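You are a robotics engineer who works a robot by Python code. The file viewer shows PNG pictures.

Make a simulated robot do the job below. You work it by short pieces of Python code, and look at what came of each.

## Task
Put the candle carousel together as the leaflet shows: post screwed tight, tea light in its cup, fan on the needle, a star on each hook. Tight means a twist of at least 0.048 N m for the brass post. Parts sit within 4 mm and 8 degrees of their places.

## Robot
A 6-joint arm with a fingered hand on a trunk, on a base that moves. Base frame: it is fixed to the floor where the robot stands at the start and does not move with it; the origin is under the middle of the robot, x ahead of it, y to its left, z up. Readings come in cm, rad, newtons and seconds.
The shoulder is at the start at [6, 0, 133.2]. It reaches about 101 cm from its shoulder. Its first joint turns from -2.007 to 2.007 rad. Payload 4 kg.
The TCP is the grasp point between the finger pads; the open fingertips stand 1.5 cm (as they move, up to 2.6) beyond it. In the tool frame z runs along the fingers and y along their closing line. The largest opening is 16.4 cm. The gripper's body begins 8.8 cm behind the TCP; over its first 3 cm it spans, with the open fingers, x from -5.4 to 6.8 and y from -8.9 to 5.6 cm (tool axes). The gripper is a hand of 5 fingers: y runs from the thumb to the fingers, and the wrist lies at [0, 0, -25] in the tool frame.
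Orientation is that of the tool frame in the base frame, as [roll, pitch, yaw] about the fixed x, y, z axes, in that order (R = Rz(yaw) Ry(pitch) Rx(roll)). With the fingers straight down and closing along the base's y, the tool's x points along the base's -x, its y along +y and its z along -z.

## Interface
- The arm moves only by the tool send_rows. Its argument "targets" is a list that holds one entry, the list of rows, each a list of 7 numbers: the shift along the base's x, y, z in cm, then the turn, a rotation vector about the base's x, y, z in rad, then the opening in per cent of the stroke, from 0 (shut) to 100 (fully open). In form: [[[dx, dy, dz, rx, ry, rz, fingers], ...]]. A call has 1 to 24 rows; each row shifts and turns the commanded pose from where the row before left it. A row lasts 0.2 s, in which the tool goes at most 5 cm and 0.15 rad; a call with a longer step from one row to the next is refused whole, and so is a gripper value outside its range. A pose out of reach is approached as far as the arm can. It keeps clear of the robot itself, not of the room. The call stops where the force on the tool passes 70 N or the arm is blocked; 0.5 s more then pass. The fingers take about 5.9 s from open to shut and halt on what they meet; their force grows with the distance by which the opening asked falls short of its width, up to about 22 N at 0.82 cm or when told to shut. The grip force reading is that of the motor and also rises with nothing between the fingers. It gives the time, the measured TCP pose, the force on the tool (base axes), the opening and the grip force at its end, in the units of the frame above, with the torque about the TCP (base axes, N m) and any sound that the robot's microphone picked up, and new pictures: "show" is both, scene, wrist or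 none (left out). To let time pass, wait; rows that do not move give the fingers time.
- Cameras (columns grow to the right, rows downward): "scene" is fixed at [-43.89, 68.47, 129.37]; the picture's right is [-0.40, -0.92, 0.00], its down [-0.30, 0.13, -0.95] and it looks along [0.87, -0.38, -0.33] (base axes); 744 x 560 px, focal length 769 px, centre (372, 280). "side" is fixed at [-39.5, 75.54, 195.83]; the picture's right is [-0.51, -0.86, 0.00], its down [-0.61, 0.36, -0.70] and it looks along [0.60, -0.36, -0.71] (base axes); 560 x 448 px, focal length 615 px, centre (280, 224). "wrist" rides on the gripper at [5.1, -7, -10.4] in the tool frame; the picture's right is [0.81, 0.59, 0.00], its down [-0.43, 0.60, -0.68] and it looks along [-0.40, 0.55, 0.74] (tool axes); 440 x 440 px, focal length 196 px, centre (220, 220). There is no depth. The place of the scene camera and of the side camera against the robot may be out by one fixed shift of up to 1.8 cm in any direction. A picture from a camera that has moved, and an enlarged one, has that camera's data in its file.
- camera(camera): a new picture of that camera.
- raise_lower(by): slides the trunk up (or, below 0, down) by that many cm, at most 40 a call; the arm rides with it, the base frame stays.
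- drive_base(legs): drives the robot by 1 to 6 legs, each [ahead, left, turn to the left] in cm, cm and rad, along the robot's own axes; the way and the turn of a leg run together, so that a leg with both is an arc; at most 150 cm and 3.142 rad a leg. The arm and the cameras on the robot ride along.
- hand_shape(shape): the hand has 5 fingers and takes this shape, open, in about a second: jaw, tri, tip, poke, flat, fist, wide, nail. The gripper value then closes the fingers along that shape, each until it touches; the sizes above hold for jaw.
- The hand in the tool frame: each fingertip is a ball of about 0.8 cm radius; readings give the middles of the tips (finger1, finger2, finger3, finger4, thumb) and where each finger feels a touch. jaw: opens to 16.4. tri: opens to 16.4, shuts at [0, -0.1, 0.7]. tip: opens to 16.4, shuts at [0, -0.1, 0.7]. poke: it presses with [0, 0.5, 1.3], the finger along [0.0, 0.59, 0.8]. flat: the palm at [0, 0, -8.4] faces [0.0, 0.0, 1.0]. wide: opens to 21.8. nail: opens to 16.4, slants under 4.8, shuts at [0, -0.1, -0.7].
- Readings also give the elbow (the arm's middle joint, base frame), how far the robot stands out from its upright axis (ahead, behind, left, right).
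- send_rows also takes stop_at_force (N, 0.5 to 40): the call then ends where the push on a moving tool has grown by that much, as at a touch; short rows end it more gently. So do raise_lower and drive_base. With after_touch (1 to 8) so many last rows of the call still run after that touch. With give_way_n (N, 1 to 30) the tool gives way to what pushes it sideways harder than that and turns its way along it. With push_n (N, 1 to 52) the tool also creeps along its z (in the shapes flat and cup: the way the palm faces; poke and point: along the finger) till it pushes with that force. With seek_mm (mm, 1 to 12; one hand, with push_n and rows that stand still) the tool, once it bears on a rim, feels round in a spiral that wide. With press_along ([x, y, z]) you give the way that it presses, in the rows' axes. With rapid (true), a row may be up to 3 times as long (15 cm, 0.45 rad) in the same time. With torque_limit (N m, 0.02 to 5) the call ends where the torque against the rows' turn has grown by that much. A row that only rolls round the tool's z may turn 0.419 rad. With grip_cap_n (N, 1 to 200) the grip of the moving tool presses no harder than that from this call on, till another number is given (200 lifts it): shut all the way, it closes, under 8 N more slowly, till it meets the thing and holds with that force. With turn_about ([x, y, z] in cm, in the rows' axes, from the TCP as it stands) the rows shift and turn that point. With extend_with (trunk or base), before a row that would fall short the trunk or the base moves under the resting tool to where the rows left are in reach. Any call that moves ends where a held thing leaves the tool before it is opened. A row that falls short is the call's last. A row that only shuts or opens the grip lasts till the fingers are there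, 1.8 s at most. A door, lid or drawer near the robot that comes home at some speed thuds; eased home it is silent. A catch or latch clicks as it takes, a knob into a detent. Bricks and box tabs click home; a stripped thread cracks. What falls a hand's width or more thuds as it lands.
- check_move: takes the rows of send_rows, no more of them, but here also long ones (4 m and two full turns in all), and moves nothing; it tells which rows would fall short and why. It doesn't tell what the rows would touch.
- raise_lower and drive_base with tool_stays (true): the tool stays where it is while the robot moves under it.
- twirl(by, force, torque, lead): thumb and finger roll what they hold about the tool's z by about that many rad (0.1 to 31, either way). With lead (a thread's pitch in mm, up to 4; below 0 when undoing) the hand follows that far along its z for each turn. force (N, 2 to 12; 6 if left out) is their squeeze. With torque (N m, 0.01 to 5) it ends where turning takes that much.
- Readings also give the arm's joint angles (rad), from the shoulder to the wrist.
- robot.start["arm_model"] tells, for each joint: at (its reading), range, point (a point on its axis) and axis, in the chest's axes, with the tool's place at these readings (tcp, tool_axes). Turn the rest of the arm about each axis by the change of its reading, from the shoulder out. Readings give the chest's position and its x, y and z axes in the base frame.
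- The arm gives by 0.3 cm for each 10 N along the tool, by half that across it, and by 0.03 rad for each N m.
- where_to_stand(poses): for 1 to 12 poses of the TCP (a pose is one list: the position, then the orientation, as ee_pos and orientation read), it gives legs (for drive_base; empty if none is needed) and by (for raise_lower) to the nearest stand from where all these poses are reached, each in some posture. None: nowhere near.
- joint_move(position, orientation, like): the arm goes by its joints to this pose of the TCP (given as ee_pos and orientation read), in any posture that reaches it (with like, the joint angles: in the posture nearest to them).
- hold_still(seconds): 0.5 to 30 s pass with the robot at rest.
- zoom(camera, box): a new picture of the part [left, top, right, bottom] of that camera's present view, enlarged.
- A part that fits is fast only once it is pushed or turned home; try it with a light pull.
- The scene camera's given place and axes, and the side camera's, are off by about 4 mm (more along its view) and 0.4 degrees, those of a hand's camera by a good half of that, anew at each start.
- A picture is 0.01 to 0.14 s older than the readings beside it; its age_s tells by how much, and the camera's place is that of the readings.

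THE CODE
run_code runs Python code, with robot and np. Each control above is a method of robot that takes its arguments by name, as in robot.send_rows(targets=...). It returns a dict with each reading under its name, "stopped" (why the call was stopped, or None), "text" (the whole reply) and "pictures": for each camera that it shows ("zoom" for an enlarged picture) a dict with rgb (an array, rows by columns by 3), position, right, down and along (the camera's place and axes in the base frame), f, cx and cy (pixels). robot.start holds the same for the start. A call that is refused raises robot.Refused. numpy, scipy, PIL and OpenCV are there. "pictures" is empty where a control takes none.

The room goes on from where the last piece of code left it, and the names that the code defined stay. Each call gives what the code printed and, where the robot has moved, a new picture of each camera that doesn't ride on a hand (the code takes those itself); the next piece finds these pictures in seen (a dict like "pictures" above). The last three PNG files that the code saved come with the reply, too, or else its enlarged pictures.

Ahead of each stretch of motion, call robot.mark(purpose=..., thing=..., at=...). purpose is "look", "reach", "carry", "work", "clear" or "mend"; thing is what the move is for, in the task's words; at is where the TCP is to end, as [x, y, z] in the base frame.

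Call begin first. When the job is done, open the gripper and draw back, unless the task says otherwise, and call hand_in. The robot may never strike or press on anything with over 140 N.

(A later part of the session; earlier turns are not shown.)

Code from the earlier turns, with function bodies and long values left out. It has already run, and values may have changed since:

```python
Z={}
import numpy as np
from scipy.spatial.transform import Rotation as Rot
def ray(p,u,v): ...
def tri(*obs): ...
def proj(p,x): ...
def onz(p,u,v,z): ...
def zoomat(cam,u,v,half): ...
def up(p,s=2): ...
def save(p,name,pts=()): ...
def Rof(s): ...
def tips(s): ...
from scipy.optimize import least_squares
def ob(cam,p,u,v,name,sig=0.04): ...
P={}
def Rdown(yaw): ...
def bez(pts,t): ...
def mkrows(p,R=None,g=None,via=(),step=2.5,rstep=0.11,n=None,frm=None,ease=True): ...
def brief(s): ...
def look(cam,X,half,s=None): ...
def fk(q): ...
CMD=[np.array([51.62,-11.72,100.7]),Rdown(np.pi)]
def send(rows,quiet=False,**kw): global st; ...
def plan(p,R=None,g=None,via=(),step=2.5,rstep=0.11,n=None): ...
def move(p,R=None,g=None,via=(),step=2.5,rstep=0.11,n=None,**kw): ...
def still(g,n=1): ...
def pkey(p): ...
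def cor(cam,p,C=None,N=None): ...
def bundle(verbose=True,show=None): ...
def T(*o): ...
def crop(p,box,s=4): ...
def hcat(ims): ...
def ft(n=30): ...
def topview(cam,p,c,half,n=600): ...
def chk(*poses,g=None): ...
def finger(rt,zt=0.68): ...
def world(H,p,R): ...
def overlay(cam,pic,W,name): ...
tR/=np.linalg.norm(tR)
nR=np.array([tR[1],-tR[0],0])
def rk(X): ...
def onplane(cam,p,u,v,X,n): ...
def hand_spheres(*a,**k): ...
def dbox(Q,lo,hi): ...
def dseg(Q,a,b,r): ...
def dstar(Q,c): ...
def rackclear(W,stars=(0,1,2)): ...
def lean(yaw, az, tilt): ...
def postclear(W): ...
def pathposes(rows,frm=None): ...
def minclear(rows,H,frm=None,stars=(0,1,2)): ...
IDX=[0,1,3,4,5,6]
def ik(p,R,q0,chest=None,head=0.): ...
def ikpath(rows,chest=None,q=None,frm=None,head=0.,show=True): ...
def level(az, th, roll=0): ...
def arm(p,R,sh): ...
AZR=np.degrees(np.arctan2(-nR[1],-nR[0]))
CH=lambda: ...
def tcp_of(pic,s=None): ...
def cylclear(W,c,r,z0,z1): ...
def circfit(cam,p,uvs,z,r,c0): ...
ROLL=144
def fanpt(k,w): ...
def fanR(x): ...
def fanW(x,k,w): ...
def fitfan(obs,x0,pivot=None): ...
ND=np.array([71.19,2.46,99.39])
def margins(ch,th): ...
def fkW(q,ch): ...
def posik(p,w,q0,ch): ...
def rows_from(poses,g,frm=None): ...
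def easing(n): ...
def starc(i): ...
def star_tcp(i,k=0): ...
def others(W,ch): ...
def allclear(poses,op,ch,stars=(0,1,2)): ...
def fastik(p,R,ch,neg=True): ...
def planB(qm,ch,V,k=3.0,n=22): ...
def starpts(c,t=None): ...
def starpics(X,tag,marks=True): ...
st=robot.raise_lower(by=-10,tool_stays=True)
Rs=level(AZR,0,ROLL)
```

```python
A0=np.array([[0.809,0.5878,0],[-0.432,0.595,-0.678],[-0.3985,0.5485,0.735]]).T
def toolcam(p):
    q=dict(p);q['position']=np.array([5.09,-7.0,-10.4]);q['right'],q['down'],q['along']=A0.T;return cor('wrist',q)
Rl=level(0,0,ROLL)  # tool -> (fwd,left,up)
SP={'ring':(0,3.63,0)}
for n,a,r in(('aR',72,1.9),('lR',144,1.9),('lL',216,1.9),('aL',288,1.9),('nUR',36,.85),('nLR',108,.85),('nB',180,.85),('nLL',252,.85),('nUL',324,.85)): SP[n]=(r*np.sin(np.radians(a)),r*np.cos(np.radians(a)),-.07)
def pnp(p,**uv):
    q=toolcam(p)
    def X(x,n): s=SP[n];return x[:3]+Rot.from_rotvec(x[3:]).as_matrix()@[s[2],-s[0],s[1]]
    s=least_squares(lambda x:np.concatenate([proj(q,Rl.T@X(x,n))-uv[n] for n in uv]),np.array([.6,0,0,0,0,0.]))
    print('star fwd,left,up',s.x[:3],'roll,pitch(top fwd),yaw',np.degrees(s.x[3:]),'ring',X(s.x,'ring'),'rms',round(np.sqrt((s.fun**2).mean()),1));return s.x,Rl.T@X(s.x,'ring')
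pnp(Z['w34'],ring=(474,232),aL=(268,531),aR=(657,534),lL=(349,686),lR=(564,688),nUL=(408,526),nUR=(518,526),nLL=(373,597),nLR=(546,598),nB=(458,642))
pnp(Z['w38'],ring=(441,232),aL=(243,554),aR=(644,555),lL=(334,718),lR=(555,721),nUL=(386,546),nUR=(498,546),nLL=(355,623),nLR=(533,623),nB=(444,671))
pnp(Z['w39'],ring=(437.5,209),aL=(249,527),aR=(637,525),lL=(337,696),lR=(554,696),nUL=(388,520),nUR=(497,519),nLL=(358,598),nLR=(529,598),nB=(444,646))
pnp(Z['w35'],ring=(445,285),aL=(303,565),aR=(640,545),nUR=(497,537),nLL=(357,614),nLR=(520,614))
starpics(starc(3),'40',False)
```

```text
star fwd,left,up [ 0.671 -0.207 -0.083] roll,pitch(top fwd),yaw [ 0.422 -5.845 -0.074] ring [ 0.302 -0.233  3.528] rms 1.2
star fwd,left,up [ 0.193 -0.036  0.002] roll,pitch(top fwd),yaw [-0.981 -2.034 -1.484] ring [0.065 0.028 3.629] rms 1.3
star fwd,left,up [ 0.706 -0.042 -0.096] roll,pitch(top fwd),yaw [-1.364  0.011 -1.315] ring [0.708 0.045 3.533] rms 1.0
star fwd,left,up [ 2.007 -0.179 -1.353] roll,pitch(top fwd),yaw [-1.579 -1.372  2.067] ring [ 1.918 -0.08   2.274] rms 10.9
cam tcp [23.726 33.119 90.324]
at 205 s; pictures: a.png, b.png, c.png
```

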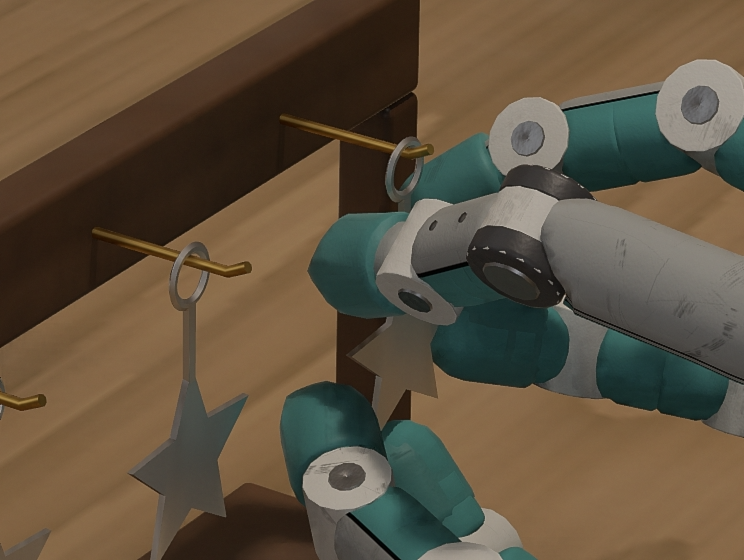

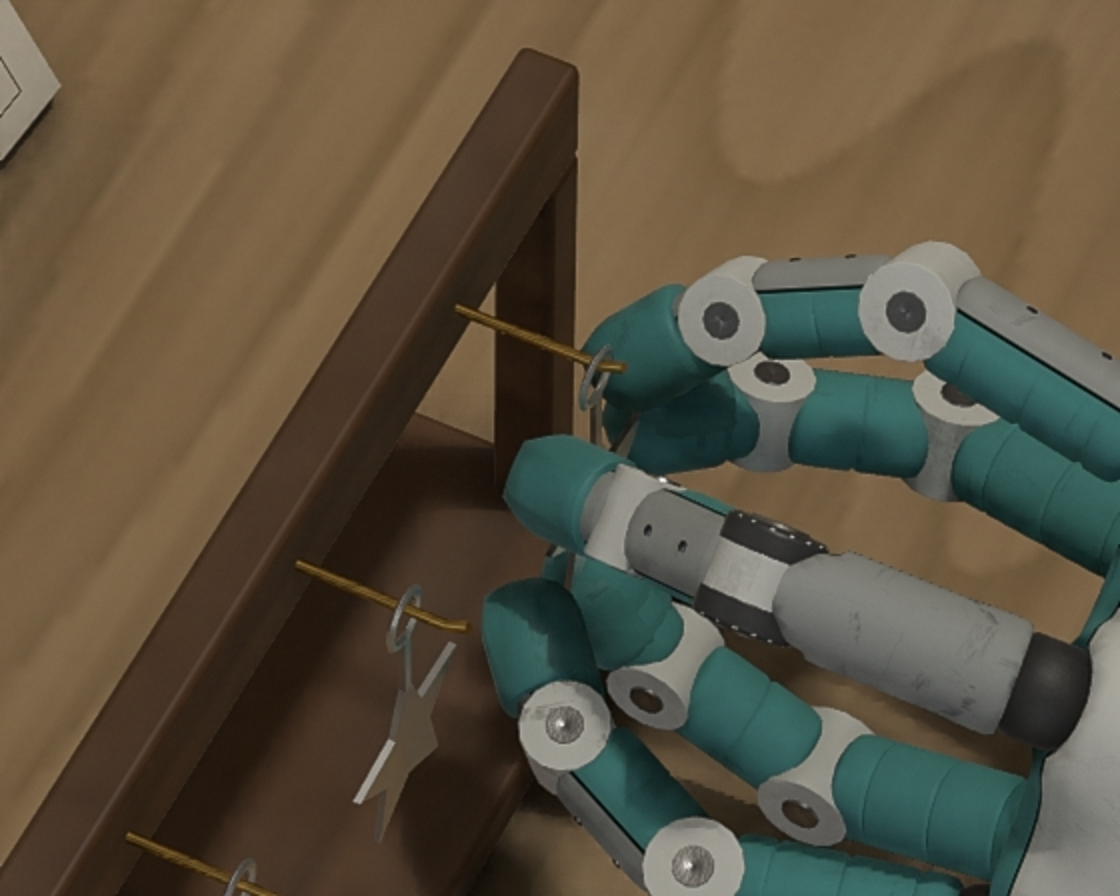

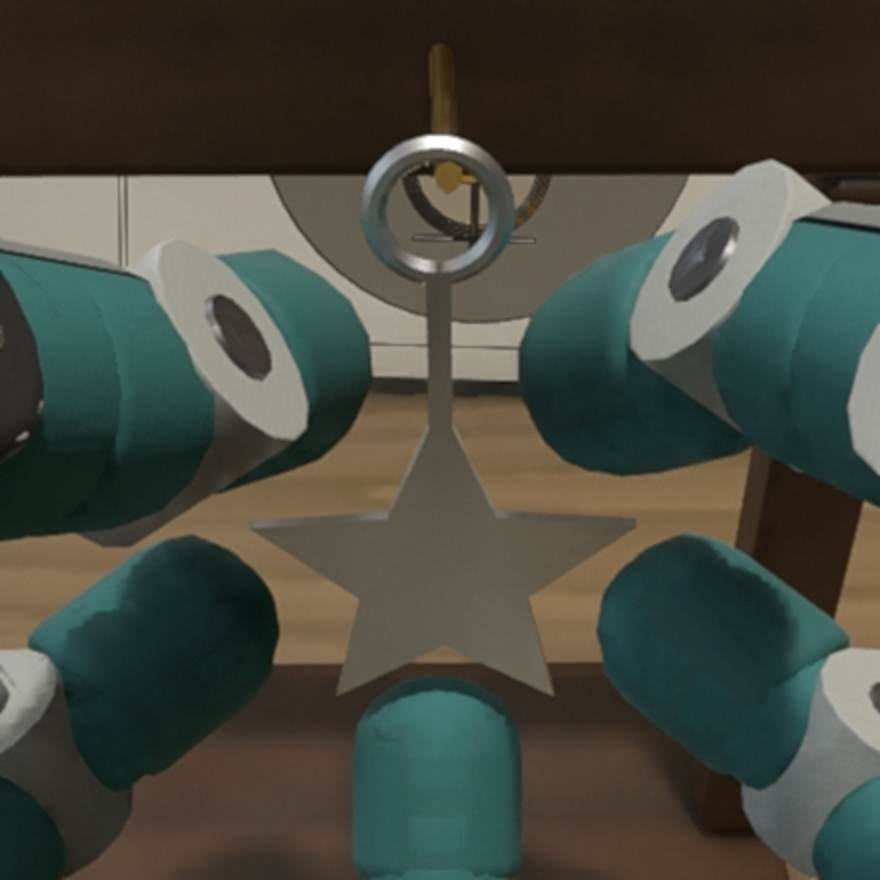

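```python
send([[*(-nR[:2]*.04+tR[:2]*.02),-.11,0,0,0,13.5]]+still(13.5,1),grip_cap_n=2)
starpics(starc(3),'41',False)
```

```text
time_s: 205.5
ee_pos: [24.05, 33.04, 90.06]
orientation: [-1.569, -0.624, -1.01]
contact_force: [-0.1, 0.3, -0.5]
wrist_torque: [0.02, 0.01, 0.02]
opening: 2.72
grip_force: 2.1
shape: jaw
fingertips: [[1.74, -0.57, 0.64], [1.09, 1.54, 0.55], [-1.06, 1.49, 0.64], [-1.81, -0.67, 0.46], [-0.02, -1.99, 0.58]]
joint angles: [-1.576, 0.476, 0.0, 2.222, 1.059, -1.344, 2.135]
elbow: [2.93, -1.35, 125.19]
joints allow a turn about the tool's z of: [0.873, -5.061]
trunk travel left (down, up): [-48.0, 51.0]
robot x, y, heading: [-2.83, -20.76, -0.002]
stands out: [30.8, 32.0, 57.8, 30.8]
chest position: [-3.01, -20.74, 95.37]
chest axes: [[1.0, 0.0001, 0.0002], [-0.0001, 1.0, -0.0025], [-0.0002, 0.0025, 1.0]]
CMD [23.84  33.036 90.188] fk [26.854 53.817 -5.201]
cam tcp [23.876 33.259 90.194]
at 206 s; pictures: scene, side, a.png, b.png, c.png
```

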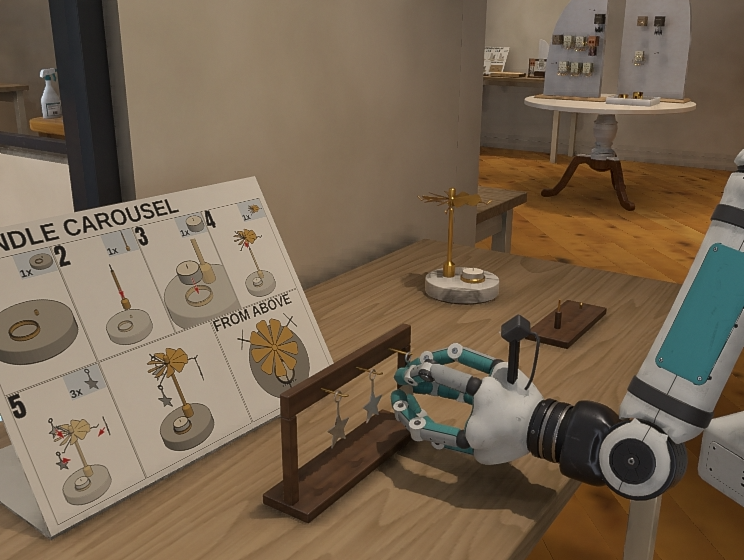

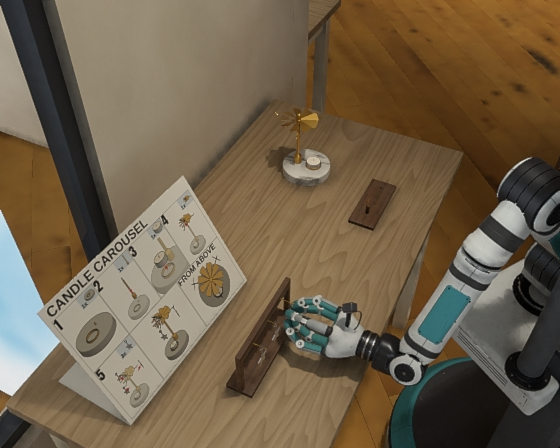

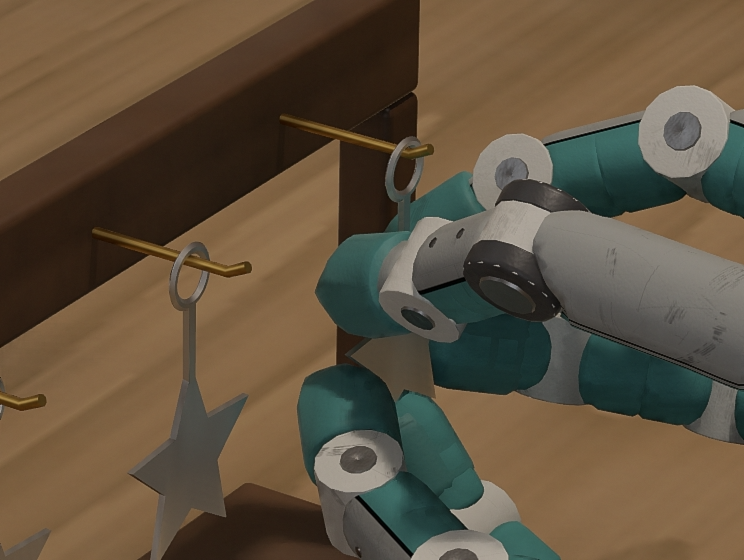

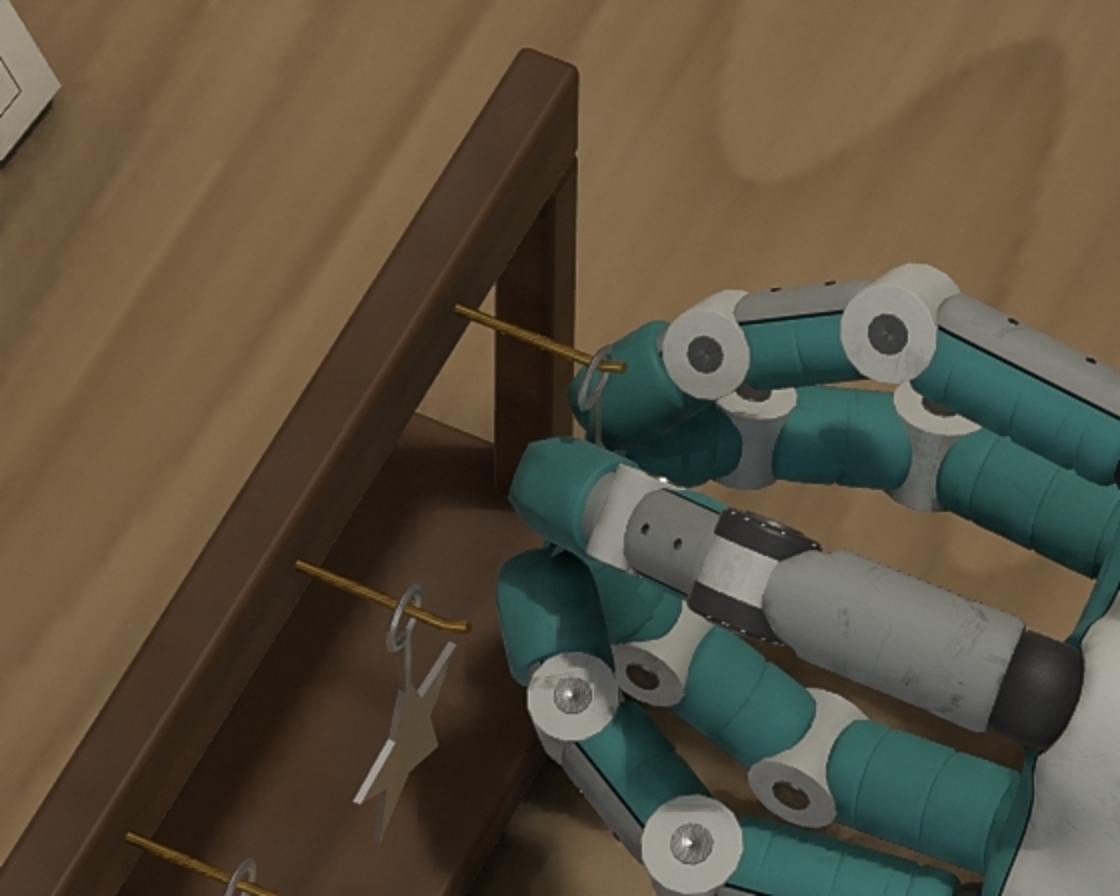

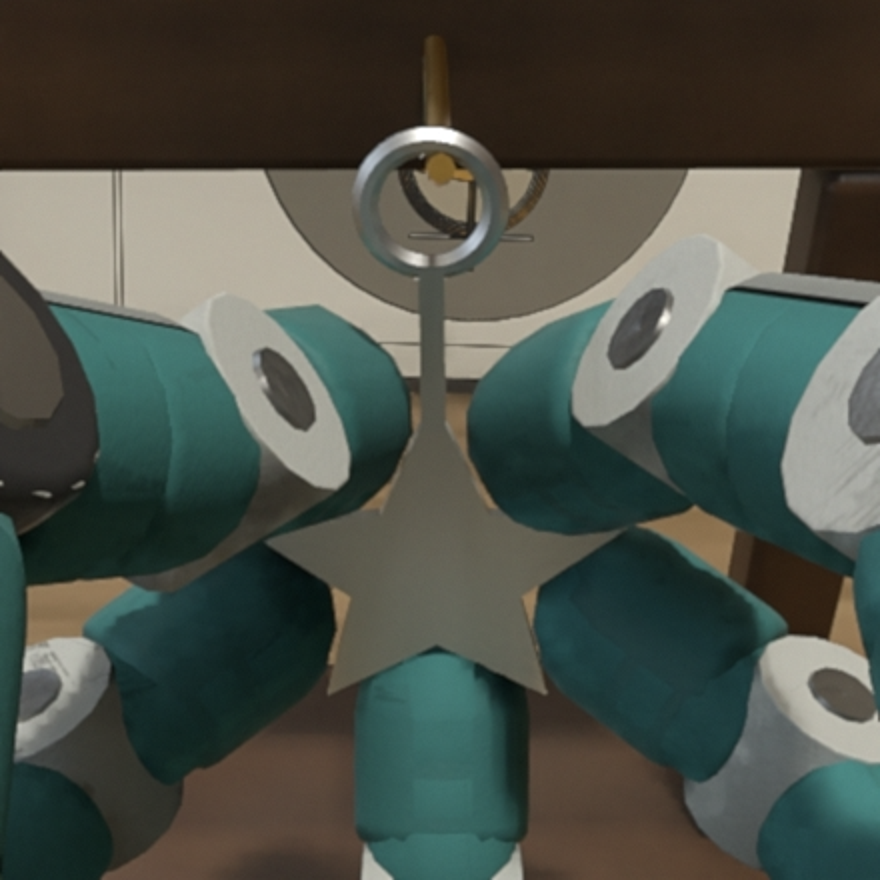

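```python
pnp(Z['w41'],ring=(430.5,202),lL=(328,695),lR=(547,695),nUL=(381,516),nUR=(491,515),nLL=(350,596),nLR=(522,596),nB=(437,644))
starpics(starc(3),'42',False)
```

```text
star fwd,left,up [0.575 0.03  0.031] roll,pitch(top fwd),yaw [-1.064 -0.426 -1.024] ring [0.549 0.097 3.66 ] rms 0.8
cam tcp [23.876 33.259 90.194]
at 206 s; pictures: a.png, b.png, c.png
```

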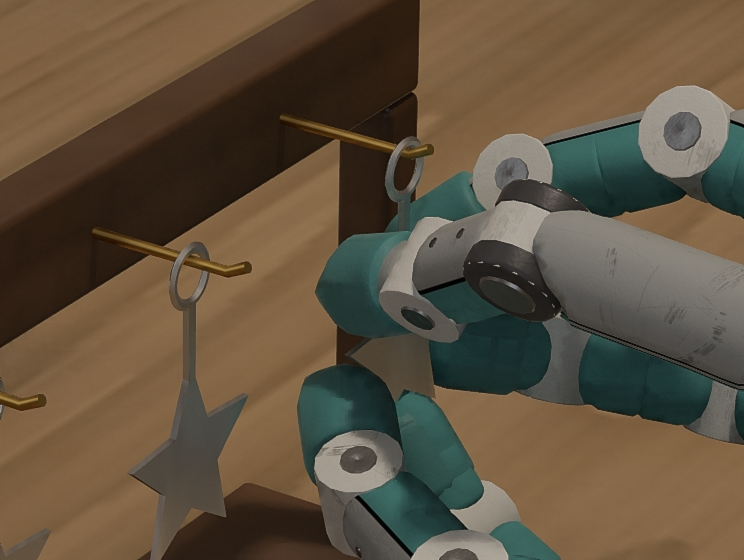

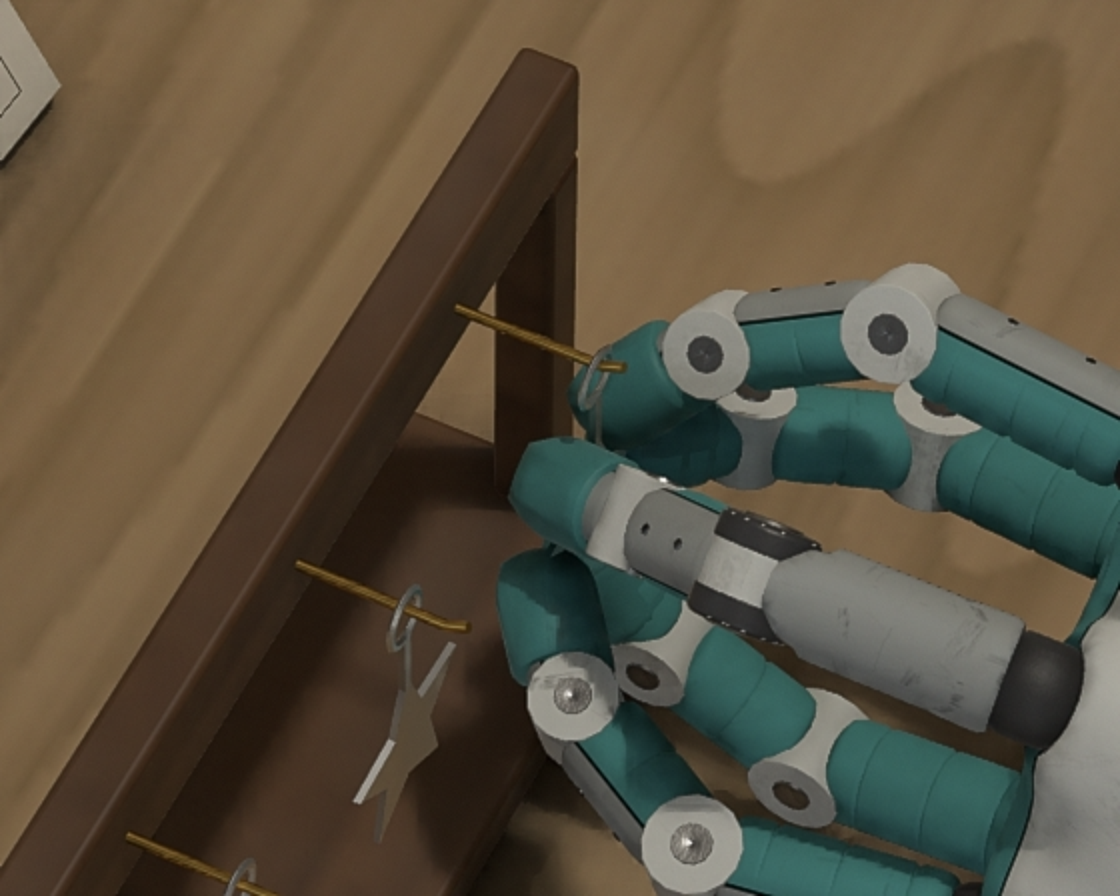

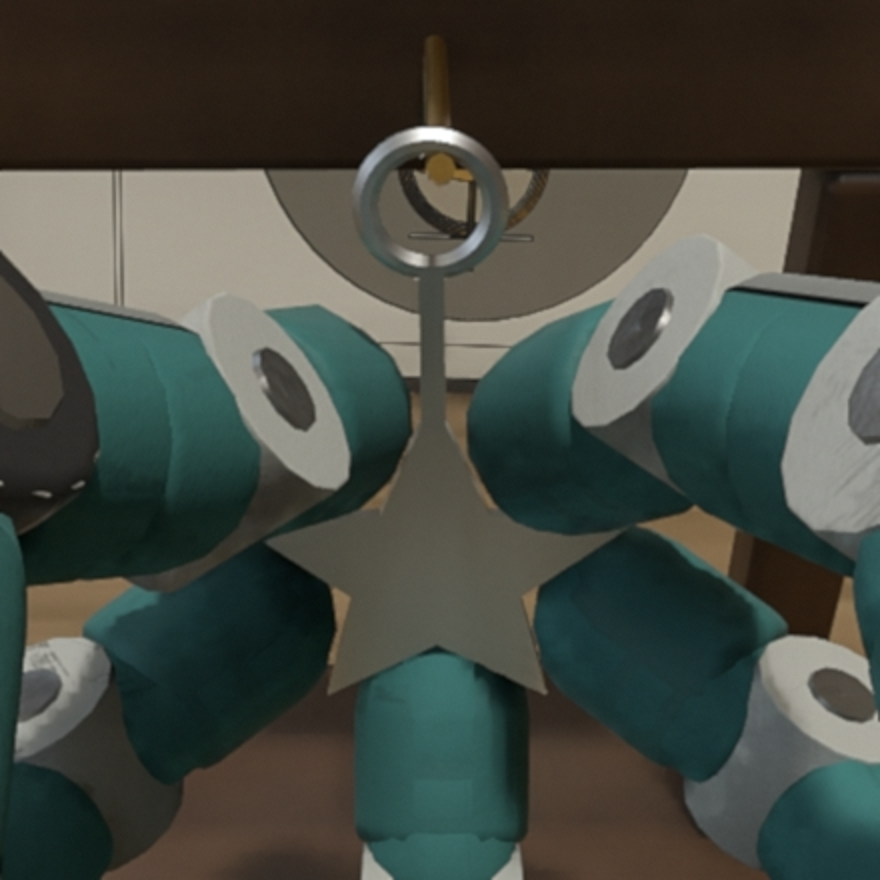

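```python
send(still(9.5,4),grip_cap_n=2)
starpics(starc(3),'43',False)
```

```text
time_s: 207.4
ee_pos: [24.04, 33.04, 90.06]
orientation: [-1.569, -0.624, -1.01]
contact_force: [-0.5, 0.6, -0.2]
mean force: [-0.09, -0.09, 0.14]
wrist_torque: [-0.02, 0.0, -0.02]
opening: 2.31
grip_force: 2.1
shape: jaw
fingertips: [[1.63, -0.45, 0.58], [1.03, 1.35, 0.5], [-1.05, 1.34, 0.5], [-1.68, -0.5, 0.5], [-0.08, -1.97, 0.55]]
touch: [[1.11, 0.03, 0.57], [0.54, 0.84, 0.61], [-0.4, 1.02, 0.52], [-1.17, -0.06, 0.54], -]
joint angles: [-1.576, 0.476, 0.0, 2.222, 1.059, -1.344, 2.135]
elbow: [2.93, -1.35, 125.19]
joints allow a turn about the tool's z of: [0.873, -5.061]
trunk travel left (down, up): [-48.0, 51.0]
robot x, y, heading: [-2.83, -20.76, -0.002]
stands out: [30.8, 32.0, 57.7, 30.8]
chest position: [-3.01, -20.74, 95.37]
chest axes: [[1.0, 0.0, 0.0002], [0.0, 1.0, -0.0026], [-0.0002, 0.0026, 1.0]]
CMD [23.84  33.036 90.188] fk [26.854 53.817 -5.201]
cam tcp [23.876 33.259 90.184]
at 207 s; pictures: scene, side, a.png, b.png, c.png
```

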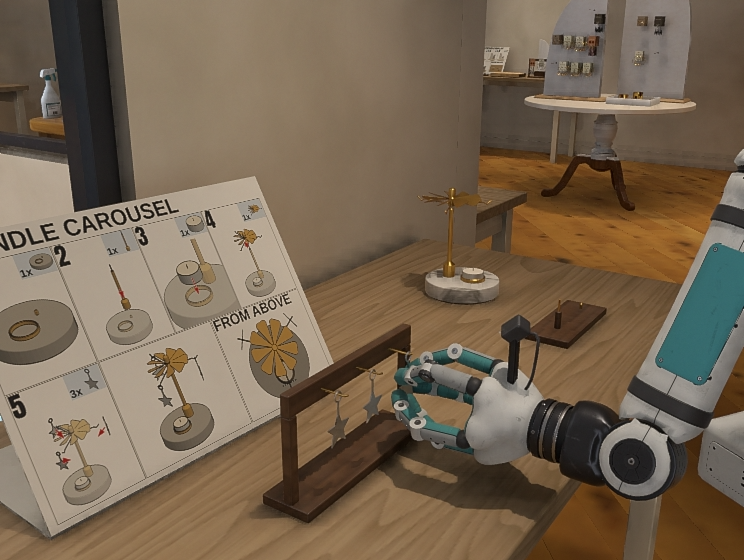

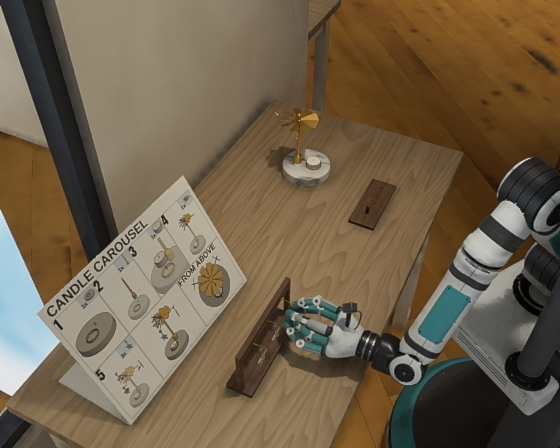

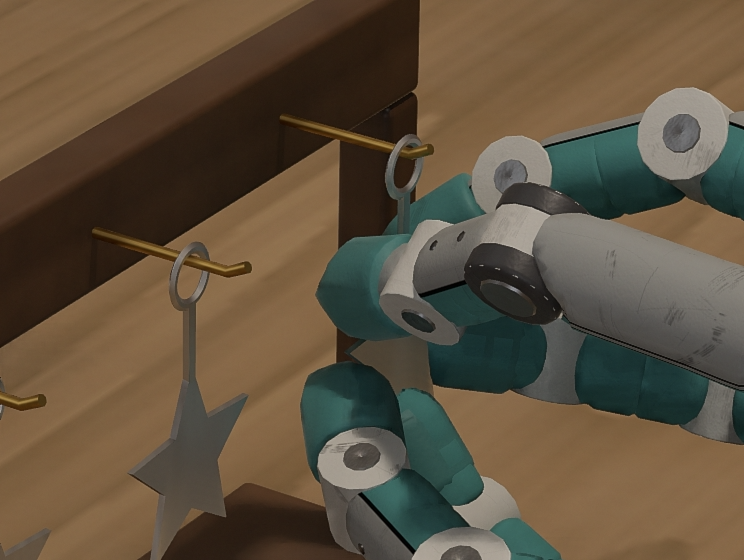

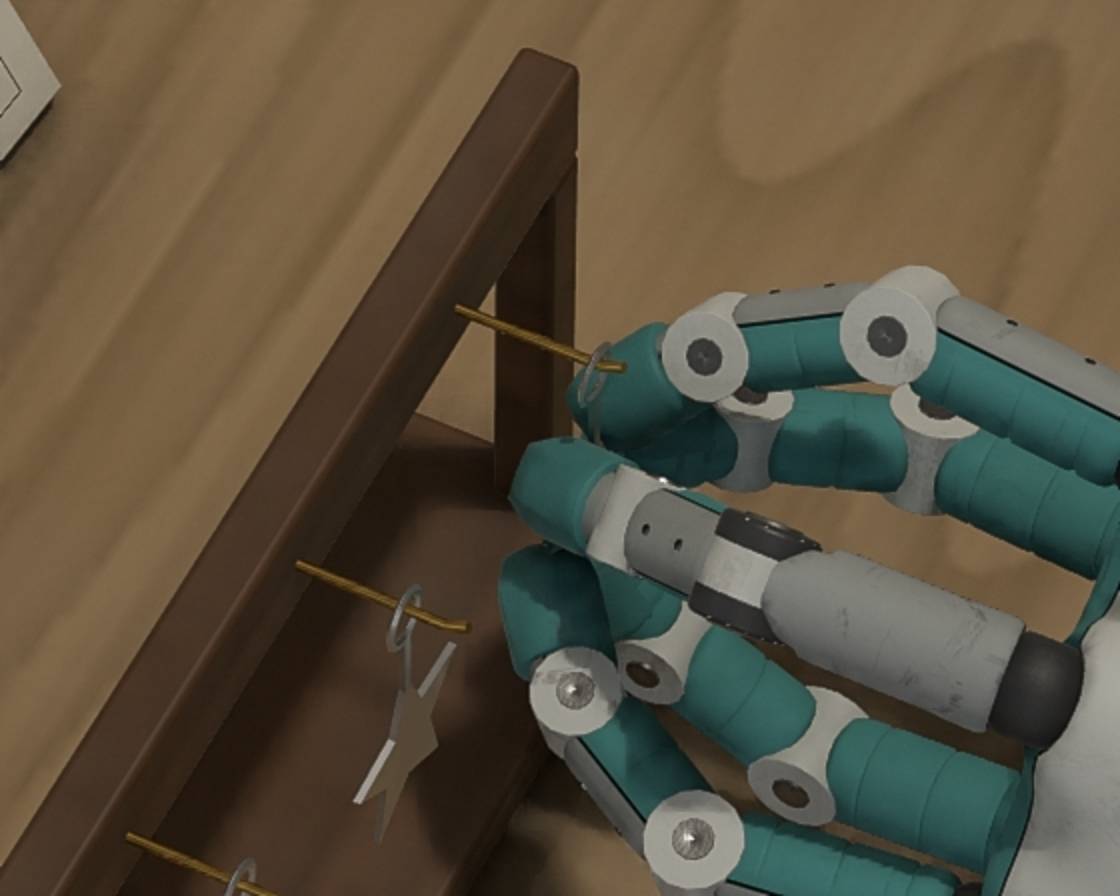

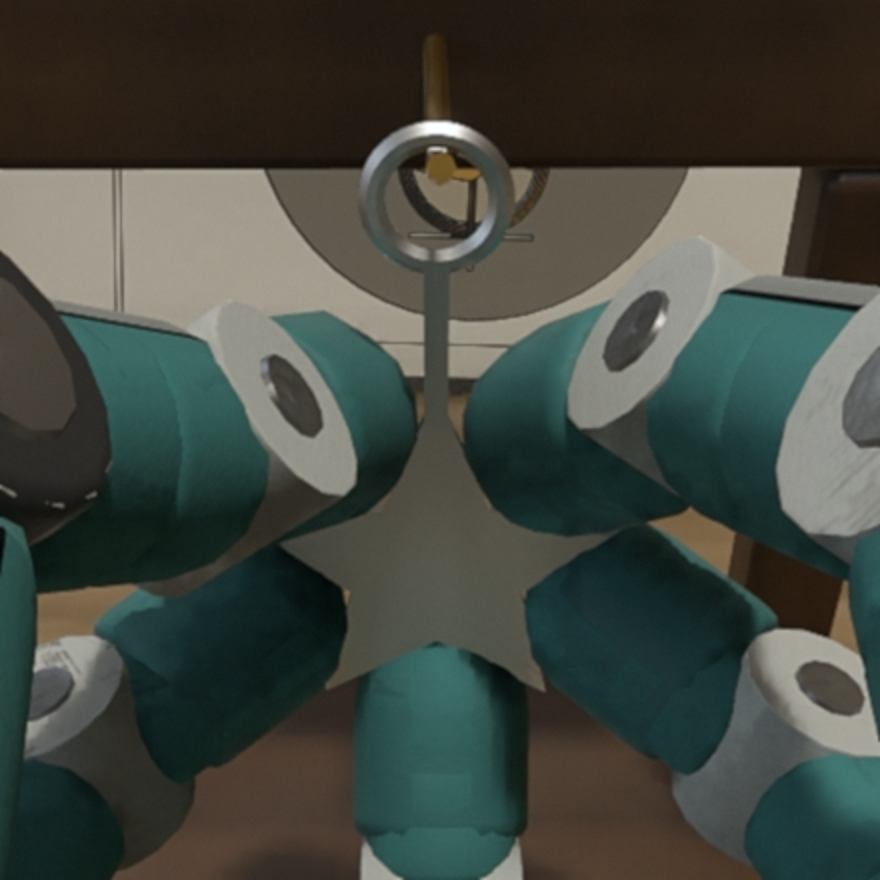

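```python
robot.mark(purpose='carry',thing='star',at=[65.1,6.9,94.0])
send([[0,0,.14,0,0,0,9.5]]*2+still(9.5,3))
starpics(starc(3),'44',False)
```

```text
time_s: 208.6
ee_pos: [24.01, 33.13, 90.31]
orientation: [-1.569, -0.624, -1.01]
contact_force: [-0.4, 0.0, 0.5]
mean force: [0.02, 0.07, -0.14]
wrist_torque: [0.0, 0.01, 0.01]
opening: 2.31
grip_force: 1.9
shape: jaw
fingertips: [[1.63, -0.45, 0.58], [1.03, 1.35, 0.5], [-1.05, 1.34, 0.5], [-1.68, -0.5, 0.5], [-0.08, -1.97, 0.55]]
touch: [[1.16, 0.06, 0.57], [0.6, 0.76, 0.59], [-0.32, 1.01, 0.54], [-1.2, -0.12, 0.49], -]
joint angles: [-1.578, 0.471, 0.0, 2.224, 1.061, -1.342, 2.131]
elbow: [2.86, -1.65, 125.09]
joints allow a turn about the tool's z of: [0.873, -5.061]
trunk travel left (down, up): [-48.0, 51.0]
robot x, y, heading: [-2.83, -20.76, -0.002]
stands out: [30.8, 32.0, 57.7, 30.8]
chest position: [-3.01, -20.74, 95.37]
chest axes: [[1.0, 0.0, 0.0002], [0.0, 1.0, -0.0025], [-0.0002, 0.0025, 1.0]]
CMD [23.84  33.036 90.468] fk [26.761 53.793 -5.066]
cam tcp [23.766 33.229 90.444]
at 209 s; pictures: scene, side, a.png, b.png, c.png
```

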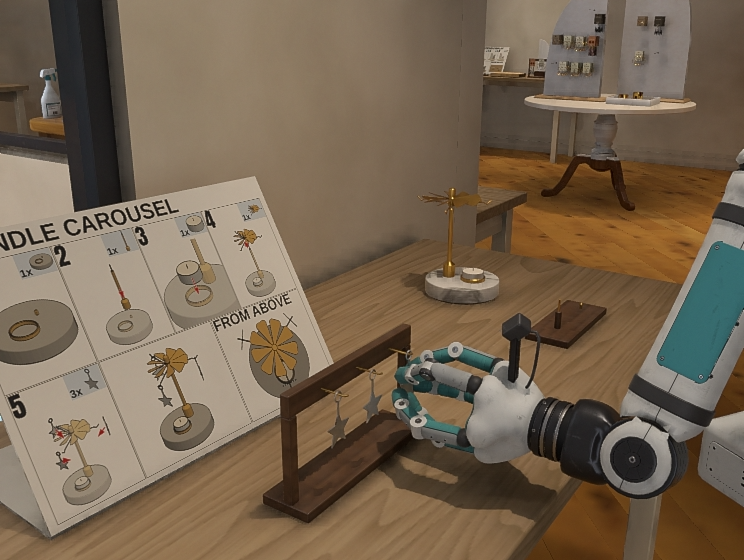

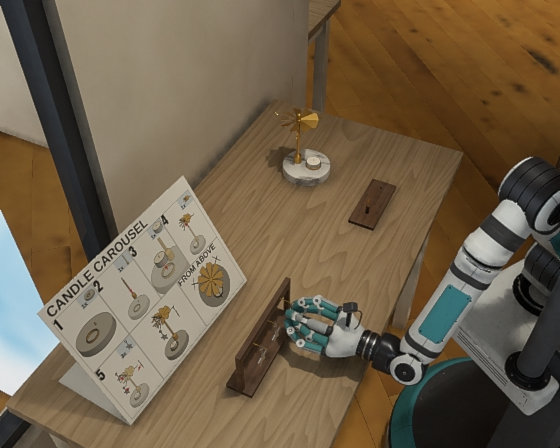

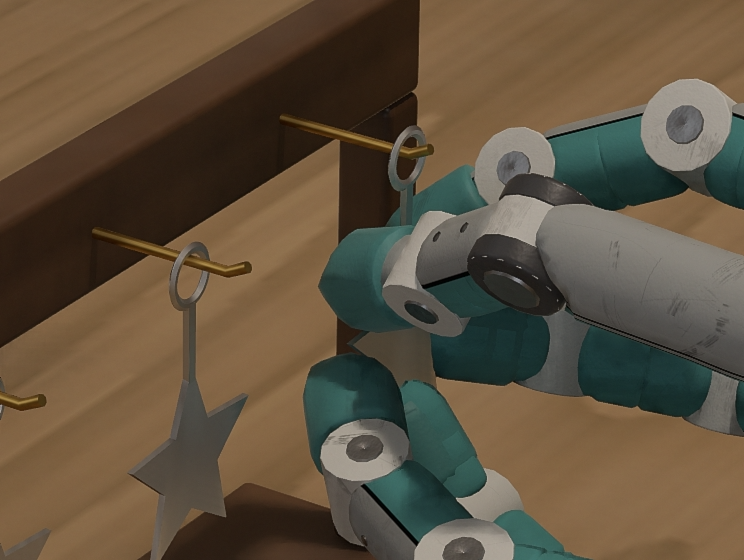

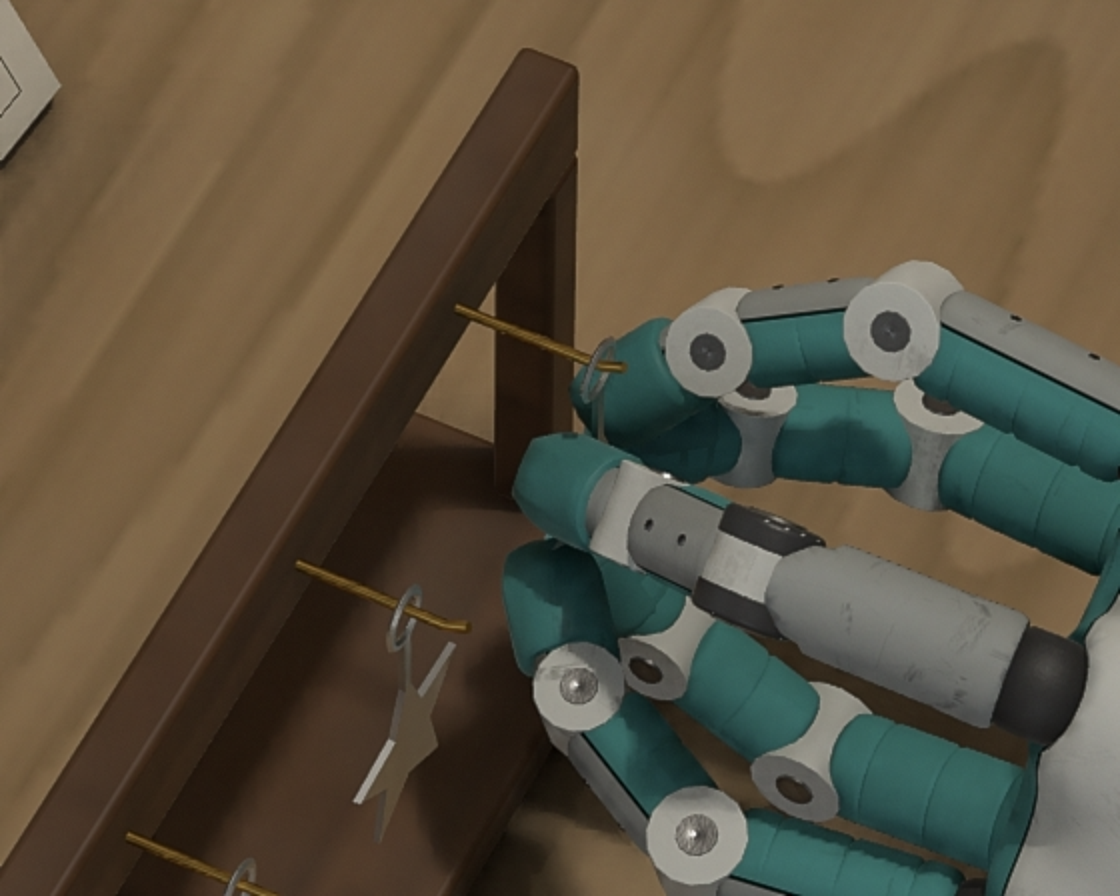

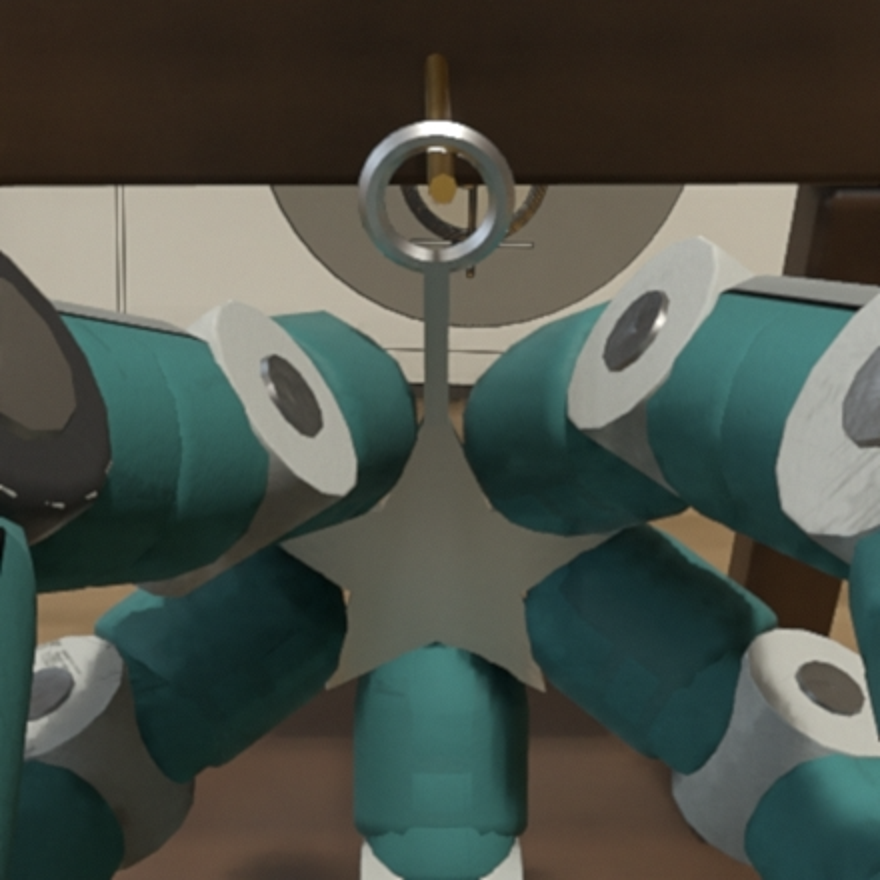

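```python
send(still(9.5,4),grip_cap_n=2.6)
starpics(starc(3),'45',False)
```

```text
time_s: 209.5
ee_pos: [24.01, 33.13, 90.31]
orientation: [-1.569, -0.624, -1.01]
contact_force: [-0.2, 0.5, -0.1]
mean force: [0.24, -0.19, -0.09]
wrist_torque: [0.0, -0.03, 0.02]
opening: 2.32
grip_force: 2.7
shape: jaw
fingertips: [[1.63, -0.45, 0.58], [1.03, 1.35, 0.5], [-1.01, 1.31, 0.51], [-1.69, -0.62, 0.51], [0.04, -1.81, 0.52]]
touch: [[1.14, -0.15, 0.57], [0.69, 0.77, 0.56], [-0.45, 0.91, 0.53], [-1.09, -0.18, 0.62], [0.12, -1.15, 0.53]]
joint angles: [-1.576, 0.471, 0.0, 2.224, 1.061, -1.342, 2.131]
elbow: [2.86, -1.65, 125.09]
joints allow a turn about the tool's z of: [0.873, -5.061]
trunk travel left (down, up): [-48.0, 51.0]
robot x, y, heading: [-2.83, -20.76, -0.002]
stands out: [30.8, 32.0, 57.7, 30.8]
chest position: [-3.01, -20.74, 95.37]
chest axes: [[1.0, 0.0, 0.0002], [0.0, 1.0, -0.0025], [-0.0002, 0.0025, 1.0]]
CMD [23.84  33.036 90.468] fk [26.868 53.751 -5.066]
cam tcp [23.766 33.229 90.444]
at 210 s; pictures: scene, side, a.png, b.png, c.png
```

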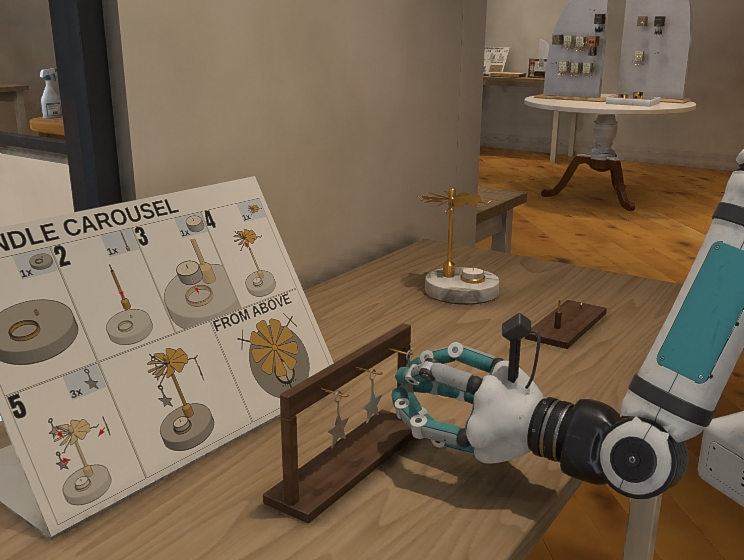

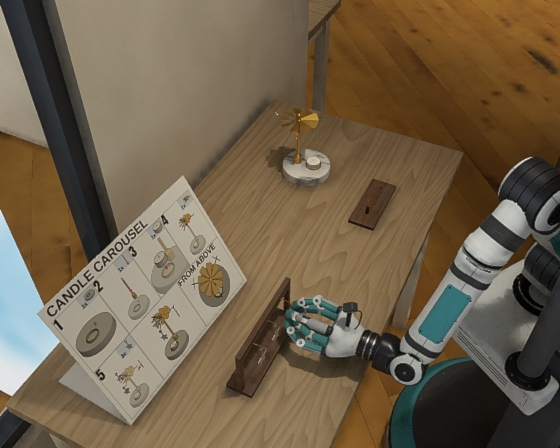

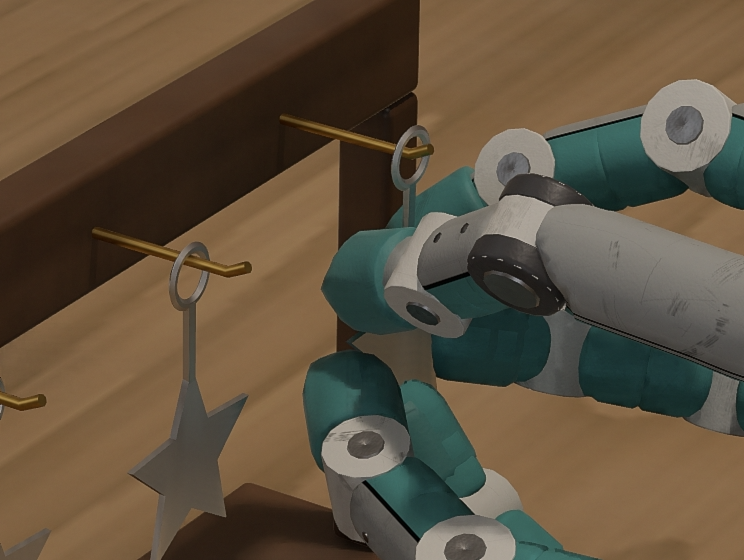

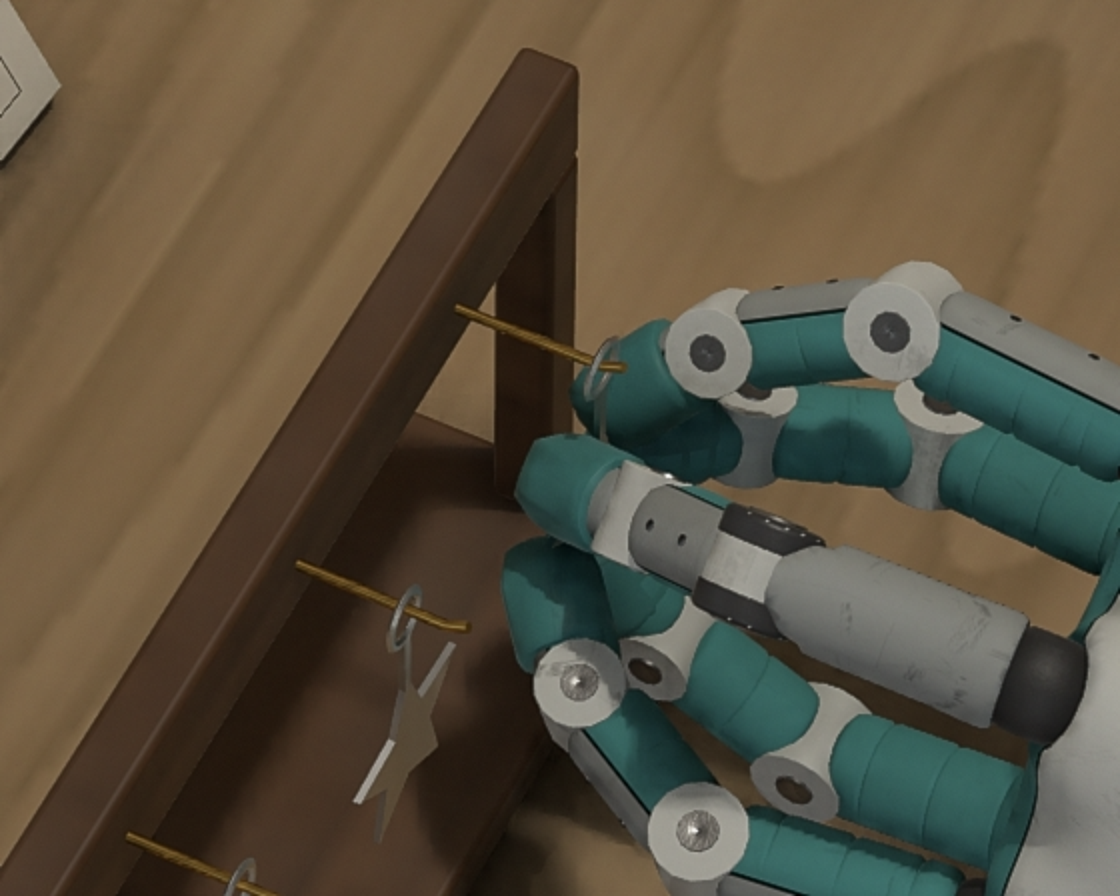

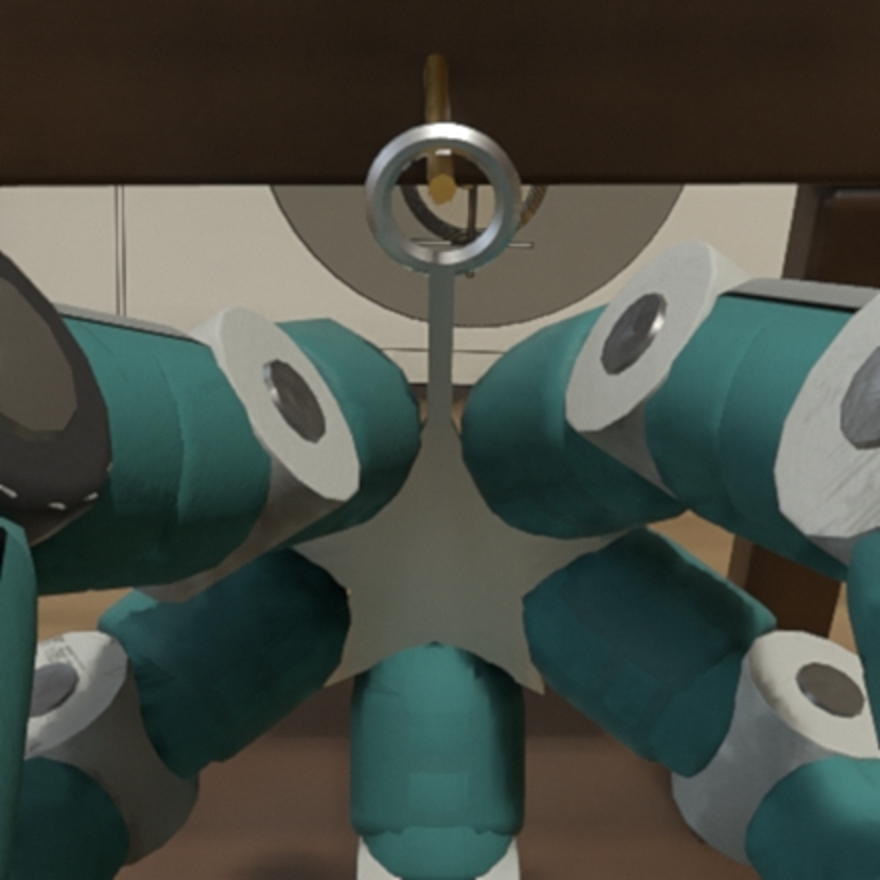

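```python
st=robot.hold_still(seconds=2);print(st['grip_force'],st.get('touch'))
starpics(starc(3),'46',False)
hcat([crop(Z[k],(340,100,540,300),2) for k in('w44','w45','w46')]).save('b.png')
hcat([crop(Z[k],(370,110,450,210),5) for k in('s44','s45','s46')]).save('a.png')
def ringfit(p,c0=(440,197),R0=77):
    g=p['rgb'].astype(float);import cv2
    best=None;g=cv2.GaussianBlur(g,(0,0),1.2);gx=cv2.Sobel(g,-1,1,0);gy=cv2.Sobel(g,-1,0,1);m=np.sqrt((gx**2+gy**2).sum(2));m=np.minimum(m,np.percentile(m,95))
    a=np.linspace(0,6.283,72,endpoint=False)
    for du in range(-14,15):
        for dv in range(-14,15):
            s=sum(m[np.round(c0[1]+dv+ry*np.sin(a)-.5).astype(int),np.round(c0[0]+du+rx*np.cos(a)-.5).astype(int)].sum() for rx,ry in((R0,R0-1.5),(R0*.68,R0*.655)))
            if best is None or s>best[0]: best=(s,c0[0]+du,c0[1]+dv)
    return best[1:]
print([ringfit(Z[k]) for k in('w43','w44','w45','w46')])
```

```text
2.8 [[1.12, -0.09, 0.62], [0.63, 0.76, 0.59], [-0.4, 0.93, 0.59], [-1.03, -0.23, 0.47], [0.17, -1.16, 0.58]]
cam tcp [23.766 33.229 90.444]
[(437, 199), (437, 199), (443, 201), (441, 199)]
at 212 s; pictures: scene, side, c.png, b.png, a.png
```

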